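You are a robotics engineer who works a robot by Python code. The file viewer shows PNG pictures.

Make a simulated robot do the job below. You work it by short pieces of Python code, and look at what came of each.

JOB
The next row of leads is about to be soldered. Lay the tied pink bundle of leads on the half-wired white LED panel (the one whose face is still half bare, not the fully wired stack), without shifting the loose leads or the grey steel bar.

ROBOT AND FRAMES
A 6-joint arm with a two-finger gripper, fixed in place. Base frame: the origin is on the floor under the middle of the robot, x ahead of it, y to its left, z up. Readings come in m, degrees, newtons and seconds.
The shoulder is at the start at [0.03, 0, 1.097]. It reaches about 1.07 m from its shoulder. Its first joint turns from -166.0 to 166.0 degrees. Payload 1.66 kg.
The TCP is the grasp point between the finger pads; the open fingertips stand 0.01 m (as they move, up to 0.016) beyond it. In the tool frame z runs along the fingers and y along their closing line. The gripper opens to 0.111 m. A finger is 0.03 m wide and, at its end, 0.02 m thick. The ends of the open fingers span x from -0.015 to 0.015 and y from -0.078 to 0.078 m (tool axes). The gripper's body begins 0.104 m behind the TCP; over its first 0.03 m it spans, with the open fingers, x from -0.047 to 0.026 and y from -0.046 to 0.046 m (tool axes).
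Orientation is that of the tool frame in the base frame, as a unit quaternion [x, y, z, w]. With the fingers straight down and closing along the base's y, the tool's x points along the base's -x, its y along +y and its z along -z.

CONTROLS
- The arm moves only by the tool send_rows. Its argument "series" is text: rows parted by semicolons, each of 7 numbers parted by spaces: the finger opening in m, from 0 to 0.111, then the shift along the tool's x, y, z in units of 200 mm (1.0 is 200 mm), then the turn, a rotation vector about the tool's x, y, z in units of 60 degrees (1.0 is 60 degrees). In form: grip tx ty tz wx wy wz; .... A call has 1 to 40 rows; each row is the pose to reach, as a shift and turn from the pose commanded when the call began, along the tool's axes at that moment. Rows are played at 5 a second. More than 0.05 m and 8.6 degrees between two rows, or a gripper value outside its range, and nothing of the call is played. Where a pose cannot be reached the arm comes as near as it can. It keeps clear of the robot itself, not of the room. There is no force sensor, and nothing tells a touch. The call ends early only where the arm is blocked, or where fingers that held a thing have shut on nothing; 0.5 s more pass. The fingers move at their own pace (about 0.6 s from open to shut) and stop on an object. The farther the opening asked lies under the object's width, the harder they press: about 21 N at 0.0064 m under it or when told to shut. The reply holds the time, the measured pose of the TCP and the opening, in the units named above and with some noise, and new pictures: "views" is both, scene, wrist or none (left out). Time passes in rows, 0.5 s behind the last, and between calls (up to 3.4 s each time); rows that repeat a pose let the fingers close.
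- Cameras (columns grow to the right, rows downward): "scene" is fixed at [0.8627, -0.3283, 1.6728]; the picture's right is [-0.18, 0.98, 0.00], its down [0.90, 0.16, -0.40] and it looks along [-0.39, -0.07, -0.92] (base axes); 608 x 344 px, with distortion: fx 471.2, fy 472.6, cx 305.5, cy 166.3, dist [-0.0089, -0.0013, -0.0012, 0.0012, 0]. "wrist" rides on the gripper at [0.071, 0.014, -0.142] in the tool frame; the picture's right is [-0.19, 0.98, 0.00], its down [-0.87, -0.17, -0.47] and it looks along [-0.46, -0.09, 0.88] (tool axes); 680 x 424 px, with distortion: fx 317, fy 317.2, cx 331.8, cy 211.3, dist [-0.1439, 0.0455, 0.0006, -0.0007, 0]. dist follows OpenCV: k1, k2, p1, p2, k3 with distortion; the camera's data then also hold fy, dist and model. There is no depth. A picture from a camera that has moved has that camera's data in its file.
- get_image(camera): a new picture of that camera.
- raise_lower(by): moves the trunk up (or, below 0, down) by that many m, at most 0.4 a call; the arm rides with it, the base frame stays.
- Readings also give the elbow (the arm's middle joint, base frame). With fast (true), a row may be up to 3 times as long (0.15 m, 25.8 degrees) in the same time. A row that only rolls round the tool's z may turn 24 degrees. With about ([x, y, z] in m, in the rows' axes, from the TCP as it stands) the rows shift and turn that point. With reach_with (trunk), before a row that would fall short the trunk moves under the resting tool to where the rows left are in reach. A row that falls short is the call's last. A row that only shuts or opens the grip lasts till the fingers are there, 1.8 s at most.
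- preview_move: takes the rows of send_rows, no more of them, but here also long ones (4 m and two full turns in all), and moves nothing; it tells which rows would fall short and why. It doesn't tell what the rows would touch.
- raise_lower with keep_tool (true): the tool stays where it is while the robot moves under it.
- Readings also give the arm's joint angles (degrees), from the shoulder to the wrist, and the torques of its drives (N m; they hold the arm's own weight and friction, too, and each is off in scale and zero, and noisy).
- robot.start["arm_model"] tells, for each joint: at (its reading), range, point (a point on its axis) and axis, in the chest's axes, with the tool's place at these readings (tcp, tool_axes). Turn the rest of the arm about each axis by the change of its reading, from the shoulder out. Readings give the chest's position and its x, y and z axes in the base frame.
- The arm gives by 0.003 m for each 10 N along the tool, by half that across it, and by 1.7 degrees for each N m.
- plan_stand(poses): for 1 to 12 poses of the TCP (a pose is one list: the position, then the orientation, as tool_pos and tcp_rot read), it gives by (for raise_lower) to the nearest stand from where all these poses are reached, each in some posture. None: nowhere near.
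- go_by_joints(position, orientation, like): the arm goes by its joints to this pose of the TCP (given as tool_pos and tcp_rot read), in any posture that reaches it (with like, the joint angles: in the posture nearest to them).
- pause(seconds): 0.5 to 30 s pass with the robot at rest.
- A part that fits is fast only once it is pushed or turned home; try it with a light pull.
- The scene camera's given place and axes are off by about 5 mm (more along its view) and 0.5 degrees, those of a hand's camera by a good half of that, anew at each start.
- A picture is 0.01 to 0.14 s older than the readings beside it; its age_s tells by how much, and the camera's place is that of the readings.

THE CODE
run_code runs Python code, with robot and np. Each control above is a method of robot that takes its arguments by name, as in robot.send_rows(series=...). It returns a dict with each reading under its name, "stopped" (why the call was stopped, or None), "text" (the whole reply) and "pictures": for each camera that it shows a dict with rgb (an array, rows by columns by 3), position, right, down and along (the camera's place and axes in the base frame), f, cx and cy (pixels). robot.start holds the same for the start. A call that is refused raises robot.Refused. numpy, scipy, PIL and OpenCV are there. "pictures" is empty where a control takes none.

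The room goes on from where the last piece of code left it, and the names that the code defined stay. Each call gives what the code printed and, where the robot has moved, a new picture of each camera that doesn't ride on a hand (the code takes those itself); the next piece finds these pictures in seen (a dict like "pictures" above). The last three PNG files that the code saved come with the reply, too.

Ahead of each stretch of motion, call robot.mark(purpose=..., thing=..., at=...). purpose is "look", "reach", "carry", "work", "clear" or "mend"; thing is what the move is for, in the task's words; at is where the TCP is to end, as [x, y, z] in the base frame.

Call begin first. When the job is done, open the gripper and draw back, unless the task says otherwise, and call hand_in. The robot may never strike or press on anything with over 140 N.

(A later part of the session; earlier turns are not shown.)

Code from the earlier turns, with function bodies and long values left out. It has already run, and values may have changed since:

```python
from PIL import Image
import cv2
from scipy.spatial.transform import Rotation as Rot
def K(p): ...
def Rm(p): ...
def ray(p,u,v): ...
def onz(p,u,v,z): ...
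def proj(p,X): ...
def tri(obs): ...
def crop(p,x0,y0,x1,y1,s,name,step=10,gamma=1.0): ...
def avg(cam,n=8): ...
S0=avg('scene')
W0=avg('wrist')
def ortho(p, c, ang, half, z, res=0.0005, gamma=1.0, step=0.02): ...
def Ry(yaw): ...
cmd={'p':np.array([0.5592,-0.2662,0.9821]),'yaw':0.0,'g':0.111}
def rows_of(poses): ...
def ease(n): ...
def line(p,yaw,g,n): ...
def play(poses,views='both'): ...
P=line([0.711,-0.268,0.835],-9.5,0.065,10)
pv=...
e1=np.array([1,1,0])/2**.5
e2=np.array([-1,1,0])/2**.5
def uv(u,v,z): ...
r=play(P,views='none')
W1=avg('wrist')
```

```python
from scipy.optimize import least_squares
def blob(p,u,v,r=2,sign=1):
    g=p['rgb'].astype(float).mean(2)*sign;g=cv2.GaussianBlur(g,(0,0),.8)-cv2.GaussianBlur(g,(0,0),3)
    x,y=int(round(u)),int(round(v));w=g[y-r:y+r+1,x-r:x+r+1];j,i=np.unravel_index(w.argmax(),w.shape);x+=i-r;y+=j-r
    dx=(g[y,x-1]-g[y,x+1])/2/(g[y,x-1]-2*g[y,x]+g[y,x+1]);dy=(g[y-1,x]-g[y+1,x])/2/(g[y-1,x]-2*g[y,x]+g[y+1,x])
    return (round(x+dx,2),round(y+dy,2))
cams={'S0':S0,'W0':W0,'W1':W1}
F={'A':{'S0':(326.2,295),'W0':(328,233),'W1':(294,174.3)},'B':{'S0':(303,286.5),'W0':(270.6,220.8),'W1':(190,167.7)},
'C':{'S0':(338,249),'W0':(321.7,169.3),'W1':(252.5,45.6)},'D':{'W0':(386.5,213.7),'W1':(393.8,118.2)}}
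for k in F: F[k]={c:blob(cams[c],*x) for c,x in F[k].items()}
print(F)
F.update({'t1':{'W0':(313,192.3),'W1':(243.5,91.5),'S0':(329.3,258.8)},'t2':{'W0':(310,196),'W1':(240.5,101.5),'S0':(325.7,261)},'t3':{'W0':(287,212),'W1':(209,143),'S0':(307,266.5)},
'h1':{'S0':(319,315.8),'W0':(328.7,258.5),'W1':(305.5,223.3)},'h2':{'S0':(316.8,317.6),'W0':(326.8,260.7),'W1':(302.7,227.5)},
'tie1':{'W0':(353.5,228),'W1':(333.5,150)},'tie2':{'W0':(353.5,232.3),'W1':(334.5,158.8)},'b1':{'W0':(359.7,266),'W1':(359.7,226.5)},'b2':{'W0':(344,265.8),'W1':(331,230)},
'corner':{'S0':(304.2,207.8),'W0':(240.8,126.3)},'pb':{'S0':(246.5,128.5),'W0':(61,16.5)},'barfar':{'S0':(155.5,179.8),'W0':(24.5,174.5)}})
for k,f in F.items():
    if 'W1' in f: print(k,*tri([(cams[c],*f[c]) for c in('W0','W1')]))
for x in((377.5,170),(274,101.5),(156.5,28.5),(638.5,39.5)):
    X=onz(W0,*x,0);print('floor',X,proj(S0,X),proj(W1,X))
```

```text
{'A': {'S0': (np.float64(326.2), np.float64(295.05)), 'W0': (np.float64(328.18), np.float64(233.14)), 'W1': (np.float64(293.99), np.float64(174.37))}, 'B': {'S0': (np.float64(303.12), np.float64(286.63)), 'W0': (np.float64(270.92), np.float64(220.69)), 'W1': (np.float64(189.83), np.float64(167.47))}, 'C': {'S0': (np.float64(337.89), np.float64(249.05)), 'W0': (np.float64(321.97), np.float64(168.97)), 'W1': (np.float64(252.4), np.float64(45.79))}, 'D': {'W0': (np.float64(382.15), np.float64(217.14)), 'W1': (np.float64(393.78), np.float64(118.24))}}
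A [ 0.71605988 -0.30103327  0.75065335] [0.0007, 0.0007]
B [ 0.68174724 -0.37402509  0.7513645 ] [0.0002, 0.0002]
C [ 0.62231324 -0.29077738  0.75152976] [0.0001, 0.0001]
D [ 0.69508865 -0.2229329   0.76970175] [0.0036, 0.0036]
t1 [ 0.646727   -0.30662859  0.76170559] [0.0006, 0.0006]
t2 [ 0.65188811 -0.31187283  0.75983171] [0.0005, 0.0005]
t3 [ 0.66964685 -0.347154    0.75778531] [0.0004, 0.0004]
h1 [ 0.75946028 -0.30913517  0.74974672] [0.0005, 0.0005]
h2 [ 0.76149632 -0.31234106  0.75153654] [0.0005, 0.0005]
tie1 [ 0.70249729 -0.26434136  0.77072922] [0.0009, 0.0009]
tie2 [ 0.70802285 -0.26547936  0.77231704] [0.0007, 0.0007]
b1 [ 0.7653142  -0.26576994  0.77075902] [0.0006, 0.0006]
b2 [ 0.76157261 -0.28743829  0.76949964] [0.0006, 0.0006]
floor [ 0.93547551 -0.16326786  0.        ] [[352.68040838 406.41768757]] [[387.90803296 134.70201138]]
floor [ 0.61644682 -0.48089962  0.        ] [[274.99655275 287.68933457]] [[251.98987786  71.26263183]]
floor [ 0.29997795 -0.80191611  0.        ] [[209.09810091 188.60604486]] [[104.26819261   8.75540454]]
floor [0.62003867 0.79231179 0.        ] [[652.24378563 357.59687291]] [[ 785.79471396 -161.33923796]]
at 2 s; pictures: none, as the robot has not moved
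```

```python
from scipy.ndimage import map_coordinates
F['D']['W0']=(386.5,213.7)
g0=np.array([0.617,-0.481,0]);T=0.45
def linepts(p):
    g=p['rgb'].astype(float);gr=cv2.GaussianBlur(g.mean(2),(0,0),.7);H,Wd=gr.shape;out=[]
    for ax,(a,b) in enumerate(((e1,e2),(e2,e1))):
        for k in range(-6,7):
            for s in np.arange(-2.5,2.5,0.03):
                X=g0+a*k*T+b*s
                c=(X-p['position'])@Rm(p)
                if c[2]<.2 or np.hypot(c[0],c[1])/c[2]>1.5: continue
                q,q2=proj(p,[X,X+b*.01])
                if not(12<q[0]<Wd-12 and 12<q[1]<H-12): continue
                t=(q2-q)/np.linalg.norm(q2-q);n=np.array([-t[1],t[0]]);o=np.arange(-9,9.01,.25)
                pts=q+o[:,None,None]*n+np.arange(-2,3)[None,:,None]*t
                pr=map_coordinates(gr,[pts[...,1],pts[...,0]],order=1).mean(1)
                col=g[int(q[1])-7:int(q[1])+8,int(q[0])-7:int(q[0])+8].reshape(-1,3)
                if (col.max(1)-col.min(1)).max()>25: continue
                i=pr.argmin()
                if i<10 or i>len(o)-11: continue
                rest=np.r_[pr[:i-9],pr[i+10:]];d=np.median(rest)-pr[i]
                if d>8 and rest.std()<d*.2 and abs(pr[i-10]-pr[i+10])<d*.25:
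                    w=np.clip((pr[i-10]+pr[i+10])/2-pr[i-8:i+9]-d*.2,0,None);oo=(o[i-8:i+9]*w).sum()/w.sum()
                    out.append((ax,k,*(q+n*oo)))
    return np.array(out)
L={c:linepts(p) for c,p in cams.items()}
ims=[]
for c,p in cams.items():
    im=np.zeros((424,680,3),np.uint8);h,w_=p['rgb'].shape[:2];im[:h,:w_]=p['rgb']
    for ax,k,u,v in L[c]: cv2.circle(im,(int(round(u)),int(round(v))),1,(255,0,0),-1)
    ims.append(im);print(c,len(L[c]))
Image.fromarray(np.hstack(ims)).save('a.png')
def corr(p,x):
    R=Rm(p);u_,_,v_=np.linalg.svd(R);R=u_@v_;q=dict(p);q['position']=p['position']+R@x[:3];R=R@Rot.from_rotvec(x[3:]).as_matrix()
    q['right'],q['down'],q['along']=R.T;return q
def BA():
    keys=list(F);X0=np.array([tri([(cams[c],*f) for c,f in F[k].items()])[0] for k in keys])
    wn=[c for c in cams if c[0]=='W'];nw=len(wn)
    def mk(x): return {c:corr(p,x[:6] if c[0]=='S' else x[6:12]+x[16+6*wn.index(c):22+6*wn.index(c)]) for c,p in cams.items()}
    def res(x):
        cc=mk(x);X=x[16+6*nw:].reshape(-1,3)
        r=[x[:3]/np.array([.004,.004,.007]),x[3:6]/np.radians(.4),x[6:9]/.0025,x[9:12]/np.radians(.25),(x[16:16+6*nw].reshape(-1,6)/np.array([.0004]*3+[.0008]*3)).ravel()]
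        for k,Xk in zip(keys,X):
            for c,f in F[k].items(): r.append((proj(cc[c],Xk)[0]-f)/(.25 if len(k)==1 else .6))
        a=np.pi/4+x[14];E=np.array([[np.cos(a),np.sin(a)],[-np.sin(a),np.cos(a)]])
        for c in L:
            if len(L[c])==0: continue
            p=cc[c];n=cv2.undistortPointsIter(L[c][:,None,2:].copy(),K(p),p['dist'],None,None,(3,50,1e-9))[:,0]
            d=np.c_[n,np.ones(len(n))]@Rm(p).T;t=-p['position'][2]/d[:,2];Q=(p['position']+d*t[:,None])[:,:2]-g0[:2]-x[12:14]
            r.append(((Q*E[L[c][:,0].astype(int)]).sum(1)-L[c][:,1]*(T+x[15]))/(t/p['f']*.5))
        return np.concatenate(r)
    s=least_squares(res,np.r_[np.zeros(16+6*nw),X0.ravel()],loss='soft_l1',x_scale=.001)
    sd=np.sqrt(np.diag(np.linalg.inv(s.jac.T@s.jac)))
    print('cost',s.cost,len(s.fun),'\n',s.x[:16].round(4))
    for k,X,e in zip(keys,s.x[16+6*nw:].reshape(-1,3),sd[16+6*nw:].reshape(-1,3)): print(k,X.round(4),e.round(4))
    return s.x,mk(s.x)
xs,cc=BA()
```

```text
S0 87
W0 103
W1 12
cost 184.62036611470427 306 
 [ 0.0075 -0.006  -0.0024 -0.0031  0.0036 -0.0004 -0.0004  0.0023  0.0039
 -0.0036 -0.0015 -0.0065  0.008  -0.0062  0.0065 -0.0018]
A [ 0.7192 -0.3026  0.7518] [0.0033 0.0026 0.0031]
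B [ 0.6858 -0.375   0.7528] [0.0032 0.0025 0.0034]
C [ 0.6267 -0.2938  0.7503] [0.0034 0.0025 0.0032]
D [ 0.7035 -0.2206  0.7522] [0.0035 0.0027 0.0034]
t1 [ 0.6509 -0.3086  0.7616] [0.0033 0.0025 0.0035]
t2 [ 0.6561 -0.314   0.7594] [0.0033 0.0025 0.0035]
t3 [ 0.6736 -0.3485  0.7589] [0.0033 0.0025 0.0034]
h1 [ 0.7599 -0.3096  0.7548] [0.0034 0.0027 0.0035]
h2 [ 0.7634 -0.3133  0.7541] [0.0034 0.0027 0.0034]
tie1 [ 0.7057 -0.2662  0.7711] [0.0035 0.0026 0.0044]
tie2 [ 0.7112 -0.2674  0.7729] [0.0036 0.0026 0.0044]
b1 [ 0.766  -0.2672  0.7741] [0.0049 0.0027 0.0064]
b2 [ 0.7625 -0.2884  0.7729] [0.0044 0.0028 0.0057]
corner [ 0.5549 -0.3754  0.7545] [0.0034 0.0026 0.0041]
pb [ 0.3975 -0.5331  0.7571] [0.0034 0.0031 0.004 ]
barfar [ 0.5509 -0.6939  0.7573] [0.0032 0.003  0.0035]
at 2 s; pictures: none, as the robot has not moved
```

View /workdir/runs/start0/a.png

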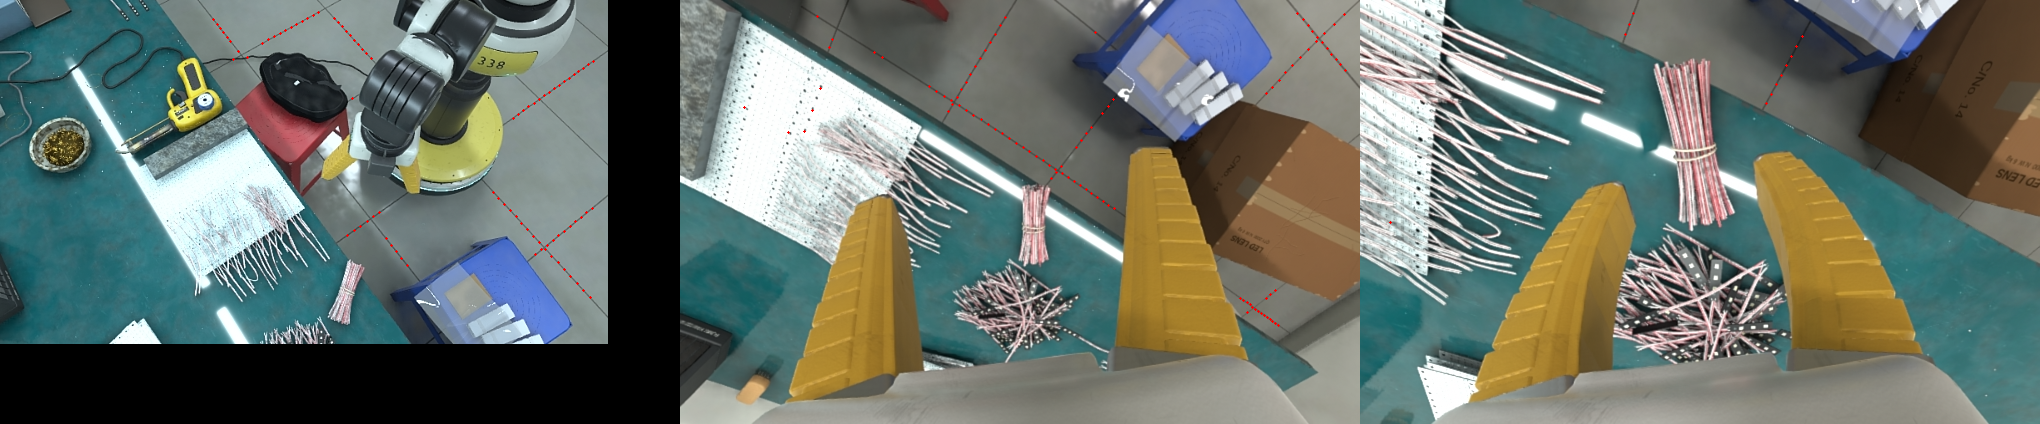

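```python
a=L['W0'];L['W0']=a[~((a[:,2]<170)&(a[:,3]>75))]
a=L['W1'];L['W1']=a[a[:,2]>100]
xs,cc=BA()
im=ortho(cc['W1'],(0.708,-0.267),-9.5,(0.09,0.08),0.763,res=.00025)
im2=ortho(cc['S0'],(0.708,-0.267),-9.5,(0.09,0.08),0.763,res=.00025)
Image.fromarray(np.hstack([im,im2])).save('b.png')
im=cv2.resize(W1['rgb'],None,fx=2,fy=2,interpolation=cv2.INTER_CUBIC)
Rt=Rot.from_quat(r['tcp_rot']);pt=np.array(r['tool_pos'])
for cam,col in((W1,(255,0,0)),(cc['W1'],(0,0,255))):
  for y in(-.033,.033):
    for x in(-.015,0,.015):
      for z in (0,.014):
        q=proj(cam,pt+Rt.apply([x,y,z]))[0];cv2.circle(im,(int(q[0]*2+1),int(q[1]*2+1)),2,col,-1)
Image.fromarray(im[200:560,380:980]).resize((1500,900),Image.LANCZOS).save('c.png')
Image.fromarray(np.hstack([ortho(cc[p],(0.55,-0.55),45,(0.2,0.2),0.755,gamma=2) for p in('S0','W0')])).save('d.png')
```

```text
cost 123.94262774198728 300 
 [ 0.0046 -0.0047 -0.0034 -0.0013  0.0088  0.0008 -0.0002  0.0011  0.0048
 -0.0009  0.0016 -0.0024  0.0052 -0.0009  0.0042 -0.0008]
A [ 0.7184 -0.3011  0.7494] [0.0027 0.0023 0.0031]
B [ 0.6847 -0.3734  0.7504] [0.0027 0.0023 0.0033]
C [ 0.6257 -0.2919  0.7484] [0.0028 0.0023 0.0032]
D [ 0.7028 -0.2189  0.7503] [0.0029 0.0025 0.0033]
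t1 [ 0.6499 -0.3069  0.7596] [0.0028 0.0023 0.0035]
t2 [ 0.6551 -0.3124  0.7574] [0.0028 0.0023 0.0035]
t3 [ 0.6726 -0.3469  0.7566] [0.0027 0.0023 0.0034]
h1 [ 0.7592 -0.3082  0.7523] [0.0028 0.0024 0.0034]
h2 [ 0.7627 -0.312   0.7515] [0.0028 0.0024 0.0033]
tie1 [ 0.705  -0.2647  0.769 ] [0.003  0.0024 0.0044]
tie2 [ 0.7104 -0.2659  0.7708] [0.003  0.0024 0.0044]
b1 [ 0.7655 -0.2658  0.7718] [0.0045 0.0025 0.0063]
b2 [ 0.7618 -0.2871  0.7707] [0.004  0.0025 0.0056]
corner [ 0.5536 -0.3734  0.7528] [0.0028 0.0024 0.0041]
pb [ 0.3959 -0.5308  0.7547] [0.003  0.0029 0.0039]
barfar [ 0.549  -0.6928  0.7533] [0.0028 0.0029 0.0034]
at 2 s; pictures: b.png, c.png, d.png
```

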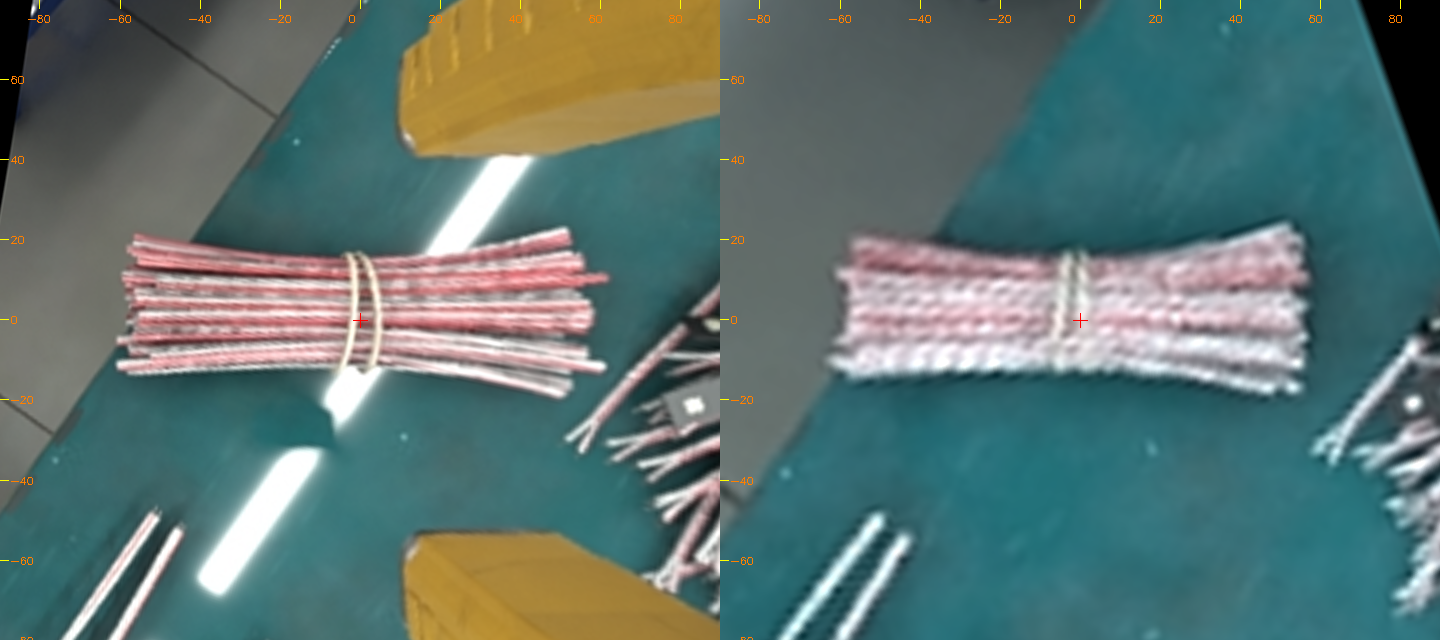

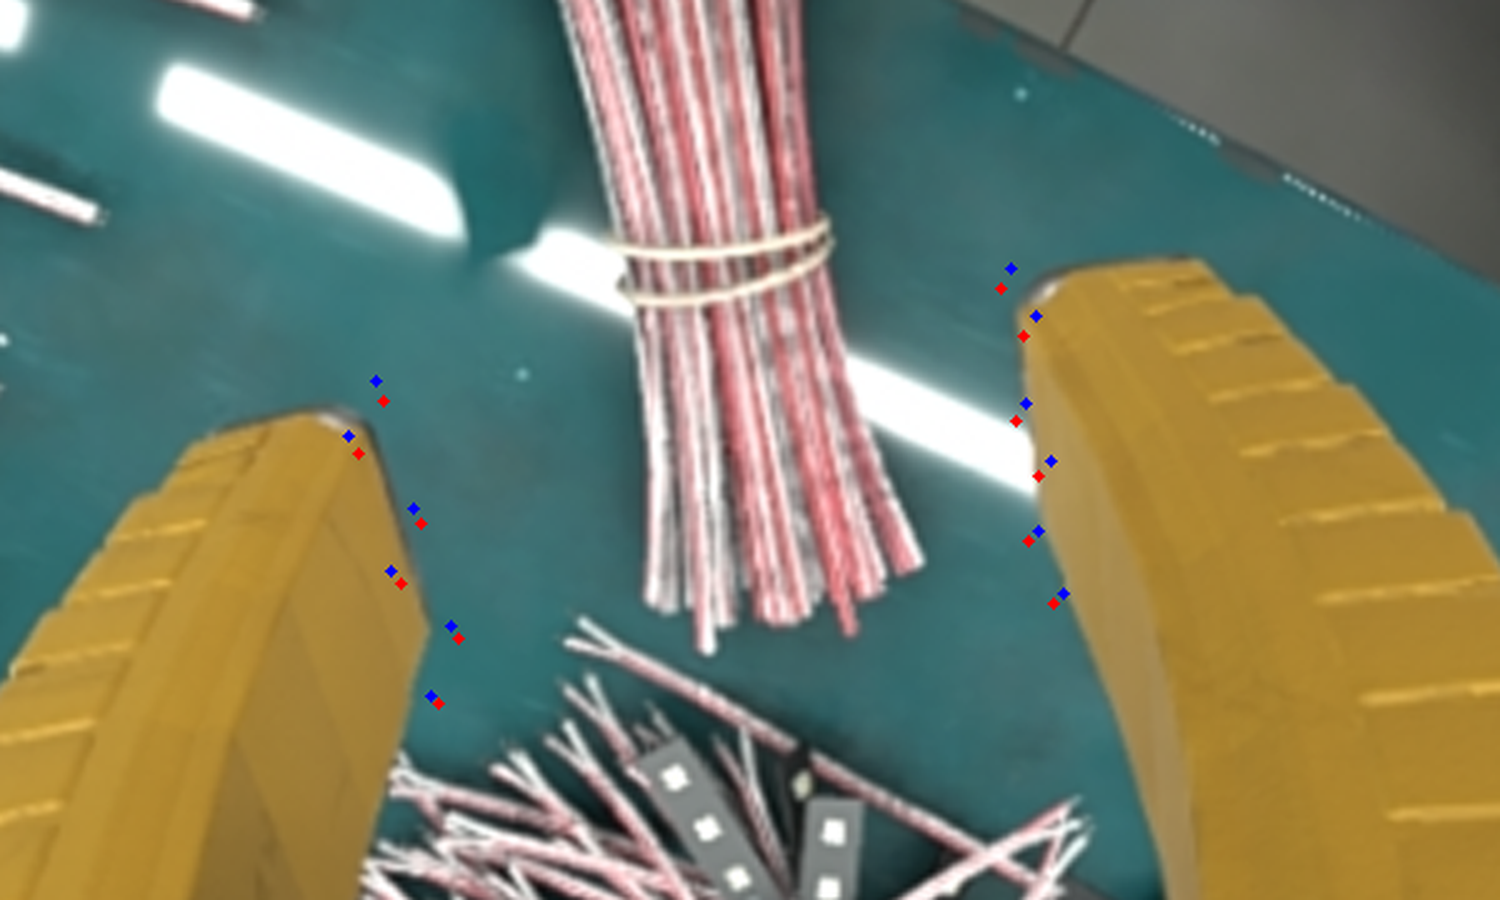

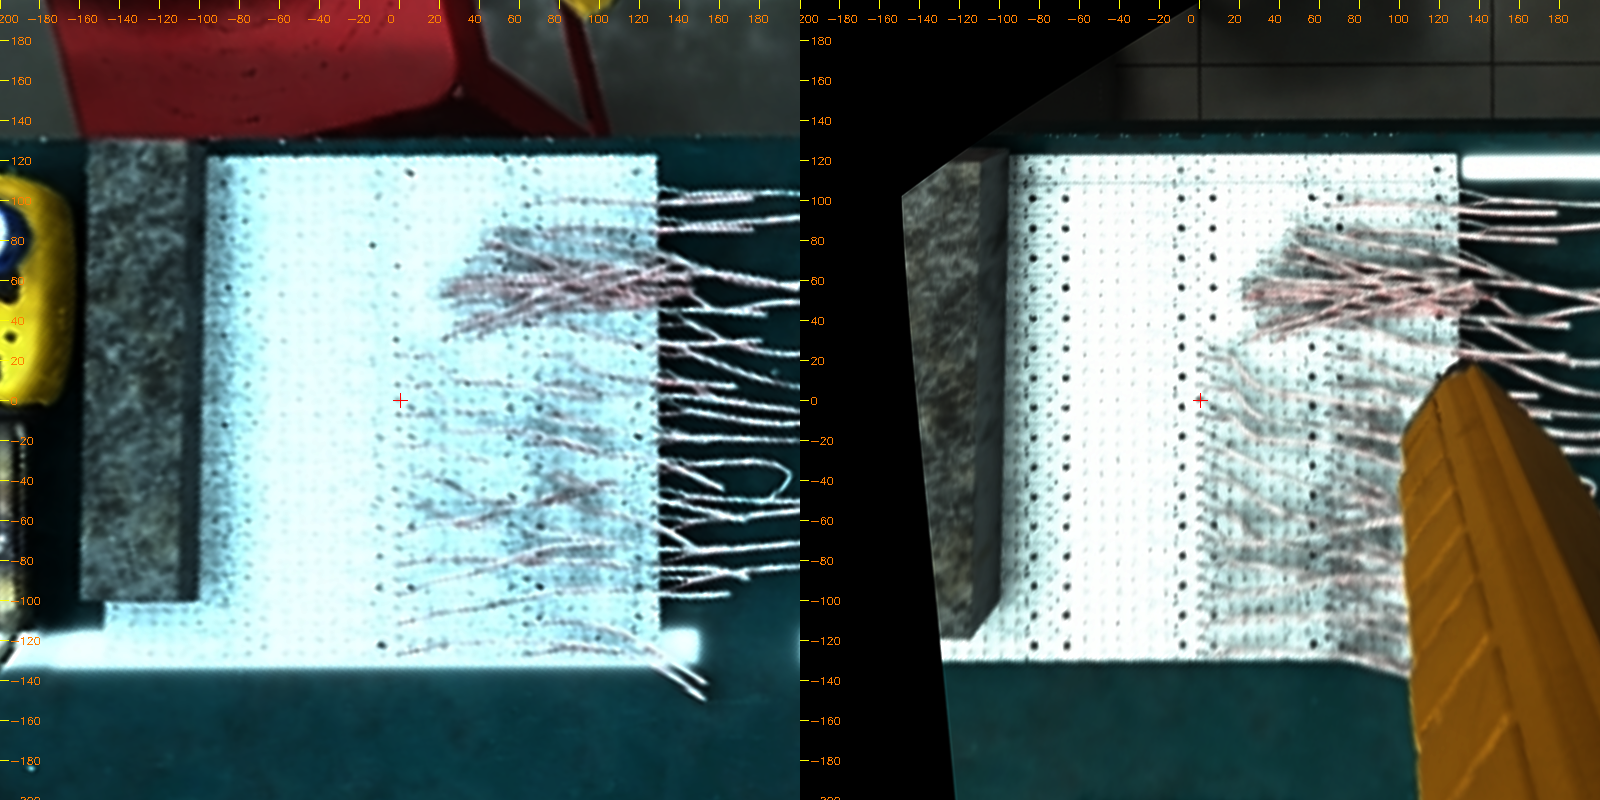

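```python
G=[0.7073,-0.2652,0.7695]
robot.mark(purpose='reach',thing='tied pink bundle of leads',at=G)
r=play(line(G,-10,0.065,6),views='none')
W2=avg('wrist')
Image.fromarray(W2['rgb']).resize((1360,848),Image.LANCZOS).save('a.png')
c2=corr(W2,xs[6:12]);X=xs[28:].reshape(-1,3)
for k,x in zip(F,X): print(k,proj(c2,x).round(1))
```

```text
t: 4.2
tool_pos: [0.7059, -0.2656, 0.7679]
tcp_rot: [0.089, 0.996, 0.0, 0.0]
grip_width: 0.0661
joint angles: [21.4, 69.8, 0.0, 126.9, 0.0, 90.1, -11.3]
joint torques: [0.2, -36.95, 1.17, -13.35, 0.22, 0.31, 0.01]
elbow: [0.3577, -0.1292, 1.229]
joints allow a turn about the tool's z of: [180.0, -160.0]
trunk travel left (down, up): [-0.094, 0.496]
chest position: [-0.001, 0.0006, 1.097]
chest axes: [[1.0, 0.0, 0.0], [0.0, 1.0, 0.0], [0.0, 0.0, 1.0]] 
stopped: None
A [[281.  225.1]]
B [[147.7 217.2]]
C [[216.8  58.3]]
D [[413.1 152.6]]
t1 [[206.  122.6]]
t2 [[203.5 135.6]]
t3 [[166.9 189.1]]
h1 [[297.9 282.8]]
h2 [[294.9 287.4]]
tie1 [[331.6 200.5]]
tie2 [[333.3 212.2]]
b1 [[367.8 293.1]]
b2 [[330.4 297.2]]
corner [[-50.5 -42.1]]
pb [[-53937.1 -27460.6]]
barfar [[-1616.    184.3]]
at 4 s; pictures: scene, a.png
```

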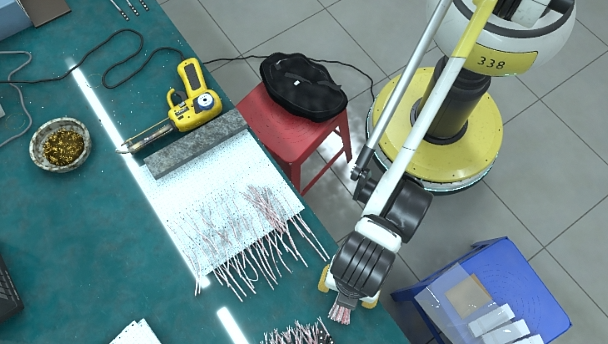

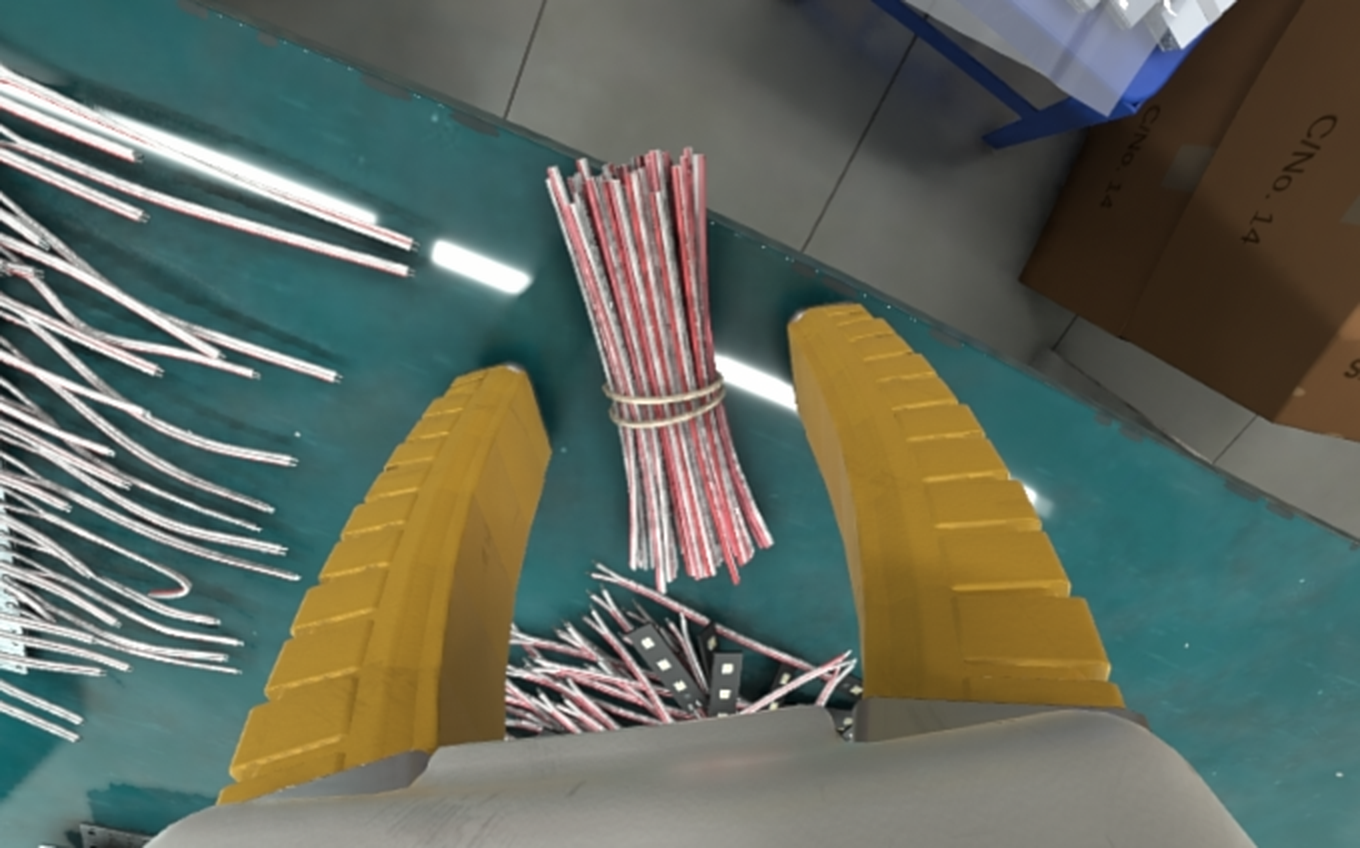

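```python
r=play([(G,-10,0.015)],views='none')
W3=avg('wrist',4)
Image.fromarray(W3['rgb']).resize((1360,848),Image.LANCZOS).save('a.png')
```

```text
t: 5.2
tool_pos: [0.7075, -0.265, 0.7702]
tcp_rot: [0.089, 0.996, 0.0, 0.0]
grip_width: 0.026
joint angles: [21.4, 69.7, 0.0, 126.8, 0.0, 90.1, -11.2]
joint torques: [-0.21, -36.43, 1.2, -12.44, 0.25, 0.33, 0.04]
elbow: [0.3559, -0.1302, 1.2268]
joints allow a turn about the tool's z of: [180.0, -160.0]
trunk travel left (down, up): [-0.094, 0.496]
chest position: [-0.0012, 0.0007, 1.097]
chest axes: [[1.0, 0.0, 0.0002], [0.0, 1.0, -0.0001], [-0.0002, 0.0001, 1.0]] 
stopped: None
at 5 s; pictures: scene, a.png
```

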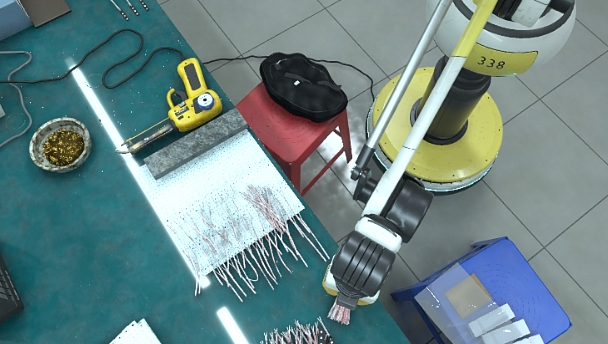

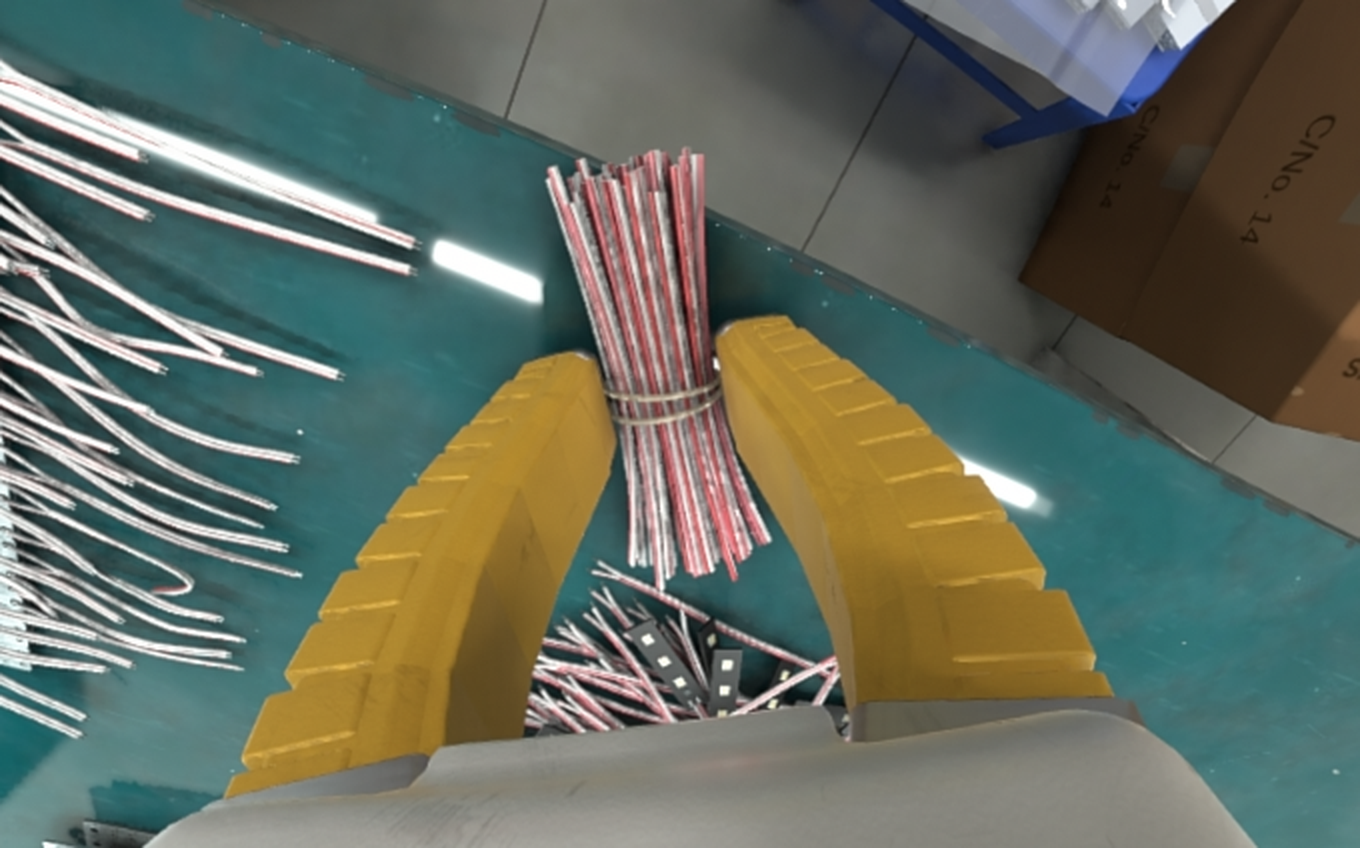

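```python
A=cmd['p'].copy();B=uv(-0.046,0.005,0.825)
from scipy.interpolate import BSpline
ctrl=np.array([A,[A[0],A[1],0.83],[*(A+(B-A)*.12)[:2],0.875],[*(A+(B-A)*.8)[:2],0.875],[B[0],B[1],0.865],B])
sp=BSpline([0,0,0,0,1/3,2/3,1,1,1,1],ctrl,3);tt=np.linspace(0,1,500);pp=sp(tt);al=np.r_[0,np.cumsum(np.linalg.norm(np.diff(pp,axis=0),axis=1))]
P=[]
for s in ease(20):
    p_=sp(np.interp(s*al[-1],al,tt));f=np.linalg.norm((p_-A)[:2])/np.linalg.norm((B-A)[:2]);P.append((p_,-10-35*f,0.015))
for x in P: print(x[0].round(3),round(x[1],1))
pv=robot.preview_move(series=rows_of(P+[(uv(-0.046,0.005,0.77),-45,0.015)]));print(pv['text'])
if pv['text'].startswith('every row'):
    robot.mark(purpose='carry',thing='tied pink bundle of leads',at=[float(x) for x in uv(-0.046,0.005,0.773)])
    r=play(P,views='none')
    W4=avg('wrist')
    Image.fromarray(W4['rgb']).resize((1360,848),Image.LANCZOS).save('a.png')
```

```text
[ 0.707 -0.265  0.772] -10.0
[ 0.707 -0.265  0.781] -10.0
[ 0.707 -0.266  0.794] -10.1
[ 0.704 -0.27   0.812] -10.5
[ 0.699 -0.279  0.833] -11.5
[ 0.688 -0.296  0.85 ] -13.4
[ 0.674 -0.32   0.861] -16.1
[ 0.657 -0.347  0.868] -19.2
[ 0.639 -0.377  0.871] -22.4
[ 0.62  -0.407  0.873] -25.8
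[ 0.601 -0.437  0.874] -29.2
[ 0.583 -0.466  0.874] -32.4
[ 0.566 -0.494  0.873] -35.6
[ 0.55  -0.52   0.871] -38.4
[ 0.536 -0.543  0.867] -41.0
[ 0.525 -0.562  0.86 ] -43.1
[ 0.517 -0.574  0.848] -44.4
[ 0.515 -0.578  0.836] -44.9
[ 0.514 -0.579  0.828] -45.0
[ 0.514 -0.579  0.825] -45.0
every row is in reach
t: 9.5
tool_pos: [0.5144, -0.5794, 0.8238]
tcp_rot: [0.382, 0.924, 0.0, 0.0]
grip_width: 0.025
joint angles: [50.1, 68.4, 0.0, 117.4, 0.0, 90.0, -5.2]
joint torques: [0.4, -37.97, 1.23, -14.34, 0.32, 0.16, 0.01]
elbow: [0.2529, -0.2695, 1.2348]
joints allow a turn about the tool's z of: [170.0, -160.0]
trunk travel left (down, up): [-0.094, 0.496]
chest position: [-0.001, 0.0005, 1.097]
chest axes: [[1.0, 0.0, 0.0], [0.0, 1.0, 0.0001], [0.0, -0.0001, 1.0]] 
stopped: None
at 9 s; pictures: scene, a.png
```

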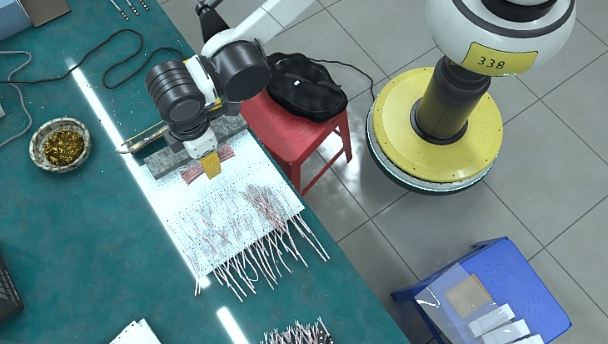

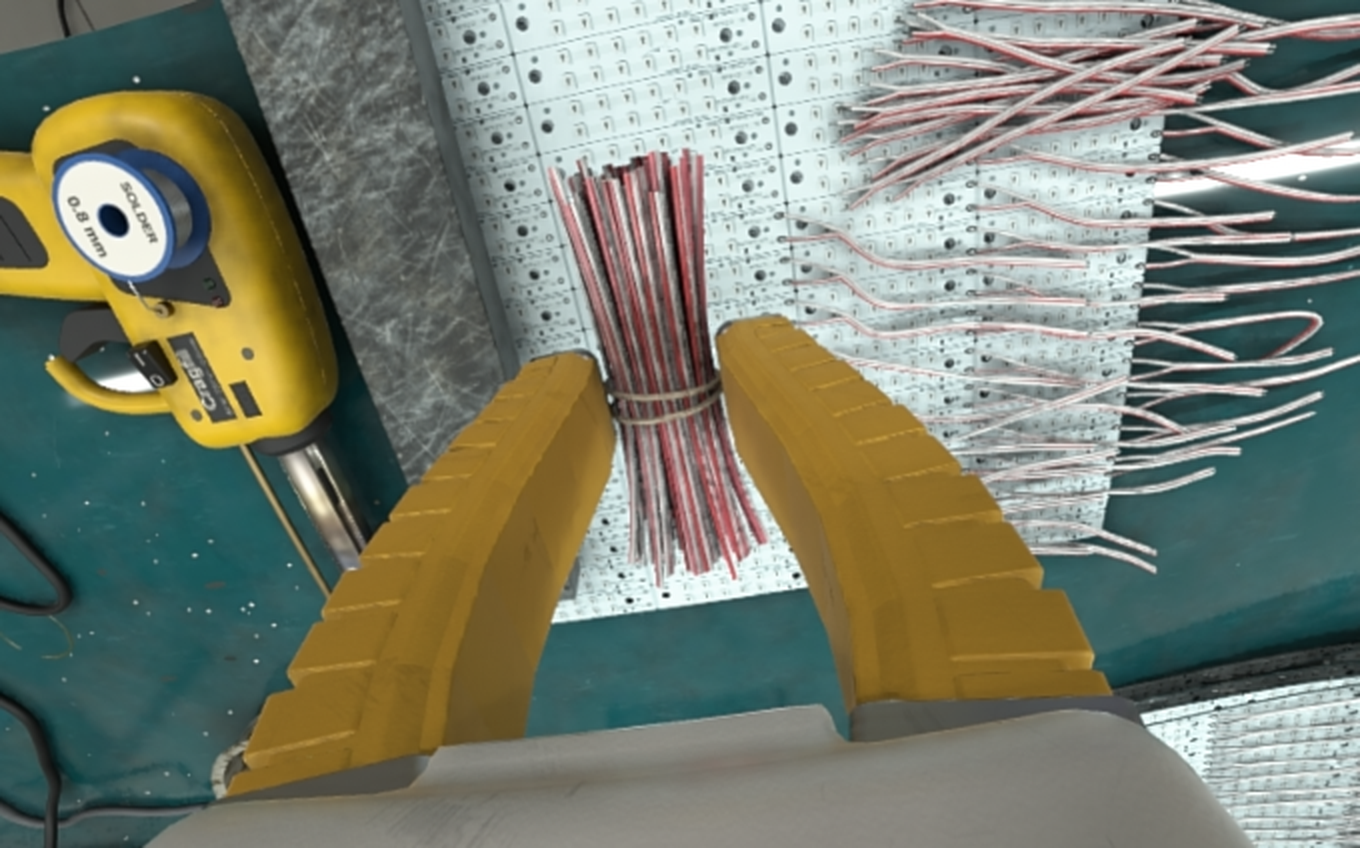

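```python
c4=corr(W4,xs[6:12])
Image.fromarray(np.hstack([ortho(p,(0.55,-0.55),45,(0.16,0.16),0.753,res=.0004) for p in(cc['W0'],c4)])).save('b.png')
holes=[(470,37),(521,24),(535,76),(547,127),(497,138),(510,186),(522,231),(534,275),(725,35),(734,88),(741,138),(748,185),(754,231),(760,275),(779,25),(785,78),(791,129),(950,243),(949,285)]
for h in holes:
    a=blob(W4,h[0]/2-.25,h[1]/2-.25,sign=-1);a=(h[0]/2-.25,h[1]/2-.25);X=onz(c4,*a,.753);q=proj(cc['W0'],X)[0];b=blob(W0,*q,r=4,sign=-1)
    X,e=tri([(c4,*a),(cc['W0'],*b)]);print(h,(np.array(b)-q).round(1),X.round(4),e, round((X-uv(0,0,0))@e1,4),round((X-uv(0,0,0))@e2,4))
```

```text
(470, 37) [1.4 0.9] [ 0.418  -0.5406  0.7519] [0.0006, 0.0006] -0.0867 0.1
(521, 24) [2.  1.4] [ 0.4294 -0.5293  0.7513] [0.0009, 0.0009] -0.0706 0.0999
(535, 76) [1.5 1.3] [ 0.4403 -0.5396  0.7518] [0.0009, 0.0009] -0.0702 0.0849
(547, 127) [1.6 1.2] [ 0.4509 -0.5505  0.7513] [0.0009, 0.0009] -0.0704 0.0698
(497, 138) [1.6 1.5] [ 0.4394 -0.5617  0.7518] [0.0009, 0.0009] -0.0865 0.0699
(510, 186) [1.5 1.7] [ 0.4503 -0.5724  0.7521] [0.0011, 0.0011] -0.0864 0.0547
(522, 231) [1.5 1.7] [ 0.4607 -0.5831  0.7519] [0.0011, 0.0011] -0.0866 0.0398
(534, 275) [1.7 1.7] [ 0.4714 -0.5942  0.7511] [0.0011, 0.0011] -0.0868 0.0244
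(725, 35) [1.6 1.3] [ 0.4813 -0.4983  0.7512] [0.0009, 0.0009] -0.012 0.0852
(734, 88) [1.3 1.1] [ 0.4922 -0.5088  0.7514] [0.0007, 0.0007] -0.0118 0.07
(741, 138) [1.4 1.2] [ 0.5028 -0.5194  0.7511] [0.0008, 0.0008] -0.0118 0.055
(748, 185) [1.2 1.4] [ 0.5133 -0.5297  0.7514] [0.0009, 0.0009] -0.0116 0.0402
(754, 231) [1.3 1.4] [ 0.524  -0.5405  0.751 ] [0.0009, 0.0009] -0.0117 0.0251
(760, 275) [1.5 1.4] [ 0.5349 -0.5513  0.7504] [0.0009, 0.0009] -0.0116 0.0098
(779, 25) [1.2 1.3] [ 0.4926 -0.4868  0.7518] [0.0008, 0.0008] 0.0041 0.0852
(785, 78) [1.4 1.1] [ 0.5031 -0.4975  0.7513] [0.0007, 0.0007] 0.004 0.0703
(791, 129) [1.4 1.3] [ 0.514  -0.5082  0.7511] [0.0008, 0.0008] 0.0041 0.055
(950, 243) [1.2 1.4] [ 0.5812 -0.5043  0.7512] [0.0008, 0.0008] 0.0544 0.0102
(949, 285) [1.6 1.5] [ 0.592  -0.5151  0.7504] [0.0008, 0.0008] 0.0543 -0.005
at 9 s; pictures: b.png
```

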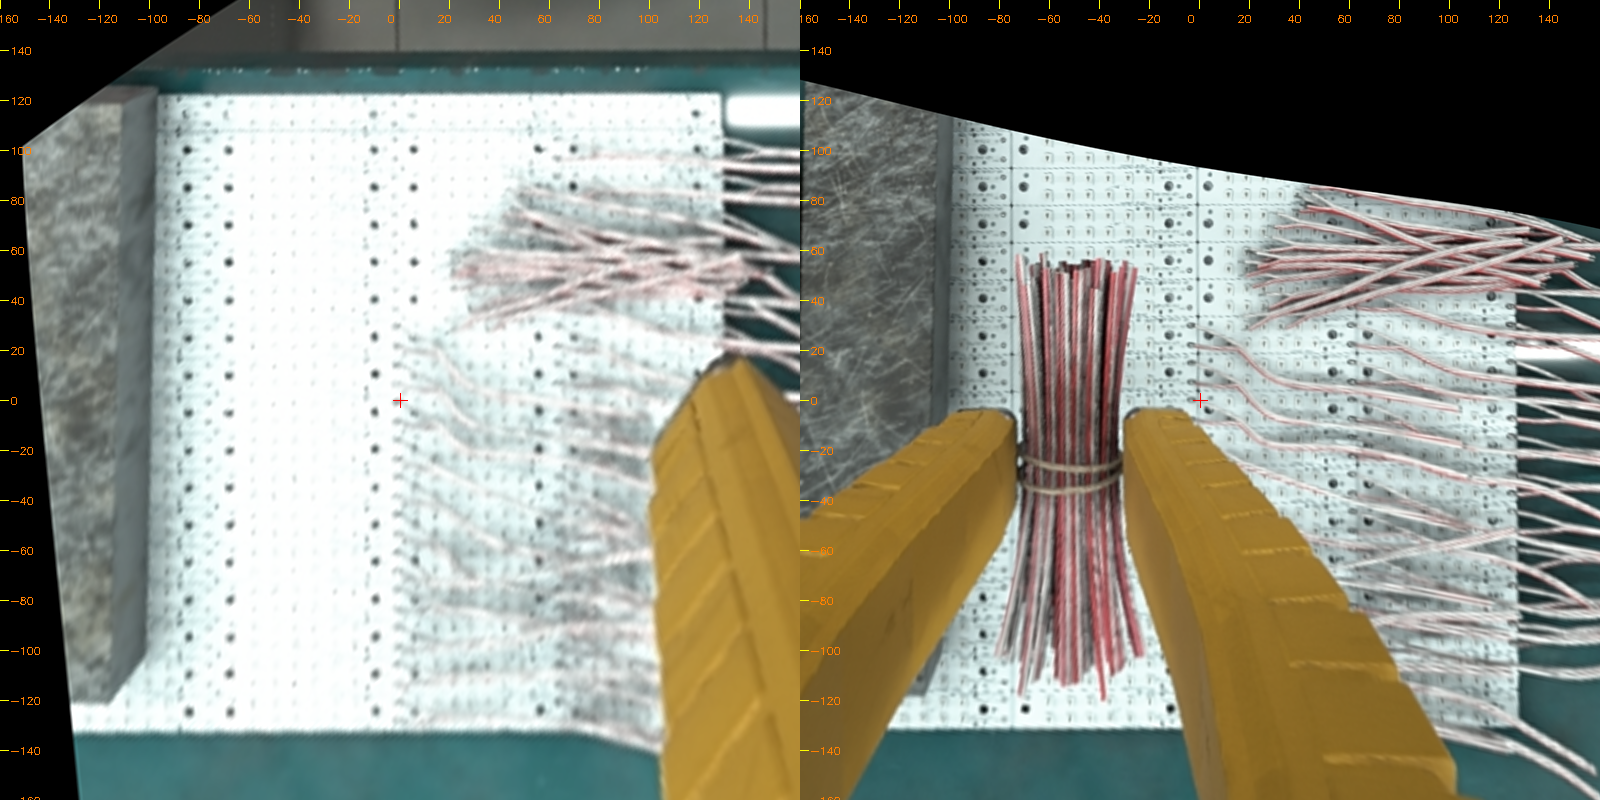

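```python
D=uv(-0.049,0.005,0.7718)
robot.mark(purpose='carry',thing='tied pink bundle of leads',at=[float(x) for x in D])
r=play(line(D,-45,0.015,7),views='none')
W5=avg('wrist')
Image.fromarray(W5['rgb']).resize((1360,848),Image.LANCZOS).save('a.png')
def shift(a,b,box):
    x0,y0,x1,y1=box;t=a['rgb'][y0:y1,x0:x1];s=b['rgb'][y0-8:y1+8,x0-8:x1+8]
    f=lambda i:cv2.resize(i,None,fx=5,fy=5,interpolation=cv2.INTER_CUBIC)
    m=cv2.matchTemplate(f(s),f(t),cv2.TM_CCOEFF_NORMED);j,i=np.unravel_index(m.argmax(),m.shape);return round(i/5-8,1),round(j/5-8,1),round(float(m.max()),2)
print(shift(W4,W5,(312,188,352,220)),shift(W2,W5,(312,188,352,220)))
```

```text
t: 11.0
tool_pos: [0.5117, -0.5796, 0.7738]
tcp_rot: [0.382, 0.924, 0.0, 0.001]
grip_width: 0.0263
joint angles: [50.3, 73.6, 0.0, 121.2, 0.1, 89.9, -5.4]
joint torques: [0.14, -35.03, 1.48, -11.3, 0.27, 0.41, 0.03]
elbow: [0.2595, -0.2765, 1.1985]
joints allow a turn about the tool's z of: [170.0, -160.0]
trunk travel left (down, up): [-0.094, 0.496]
chest position: [-0.0014, 0.001, 1.0971]
chest axes: [[1.0, 0.0, 0.0004], [0.0, 1.0, -0.0005], [-0.0004, 0.0005, 1.0]] 
stopped: None
(np.float64(0.0), np.float64(0.8), 0.94) (np.float64(-0.6), np.float64(-1.0), 0.81)
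at 12 s; pictures: scene, a.png
```

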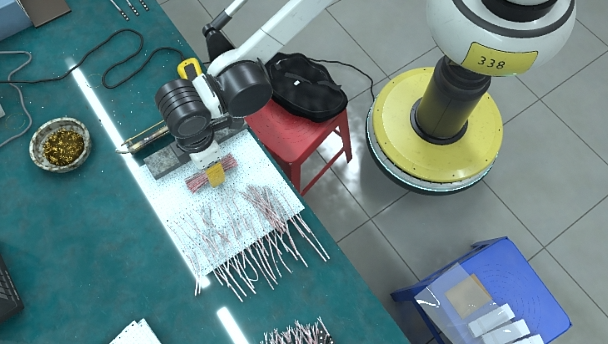

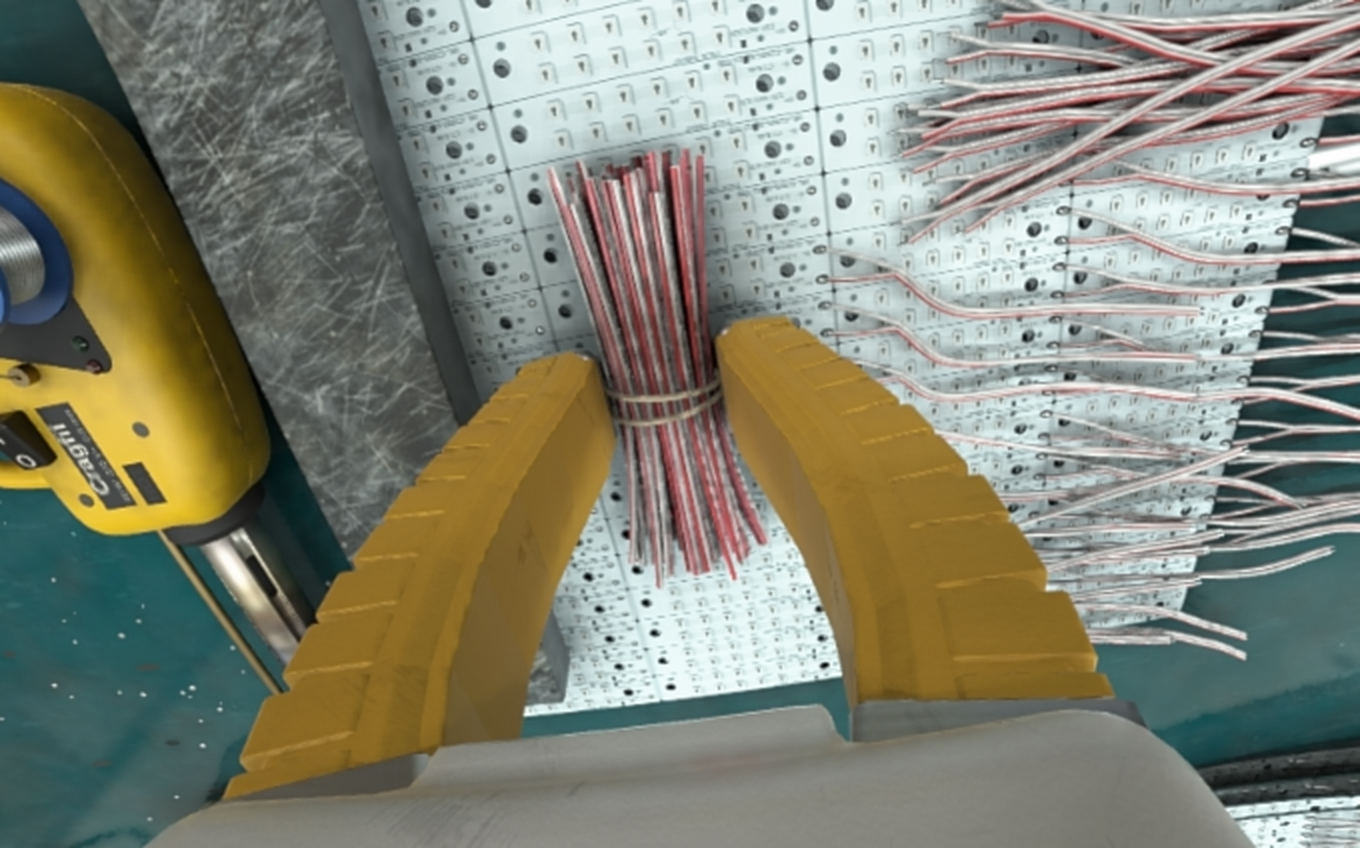

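```python
U=D+np.array([0,0,0.15])
robot.mark(purpose='clear',thing='tied pink bundle of leads',at=[float(x) for x in U])
P=[(D,-45,0.040)]+[(p_,y_,0.040 if p_[2]<0.87 else 0.111) for p_,y_,g_ in line(U,-45,0.04,9)]
r=play(P,views='none')
W6=avg('wrist');S6=avg('scene')
Image.fromarray(W6['rgb']).resize((1360,848),Image.LANCZOS).save('a.png')
c6=corr(W6,xs[6:12])
Image.fromarray(np.hstack([ortho(p,(0.55,-0.55),45,(0.2,0.18),0.752,gamma=2) for p in(cc['S0'],corr(S6,xs[:6]))])).save('b.png')
Image.fromarray(np.hstack([ortho(p,(0.55,-0.55),45,(0.2,0.18),0.752) for p in(c4,c6)])).save('c.png')
```

```text
t: 14.8
tool_pos: [0.5122, -0.5803, 0.9206]
tcp_rot: [0.382, 0.924, 0.001, 0.0]
grip_width: 0.1104
joint angles: [50.4, 60.7, 0.0, 108.3, 0.1, 90.0, -5.4]
joint torques: [-0.43, -37.39, 1.24, -15.24, 0.36, 0.16, 0.09]
elbow: [0.2385, -0.2561, 1.2784]
joints allow a turn about the tool's z of: [170.0, -160.0]
trunk travel left (down, up): [-0.094, 0.496]
chest position: [-0.001, 0.0006, 1.097]
chest axes: [[1.0, 0.0, 0.0], [0.0, 1.0, 0.0], [0.0, 0.0, 1.0]] 
stopped: None
at 15 s; pictures: scene, a.png, b.png, c.png
```

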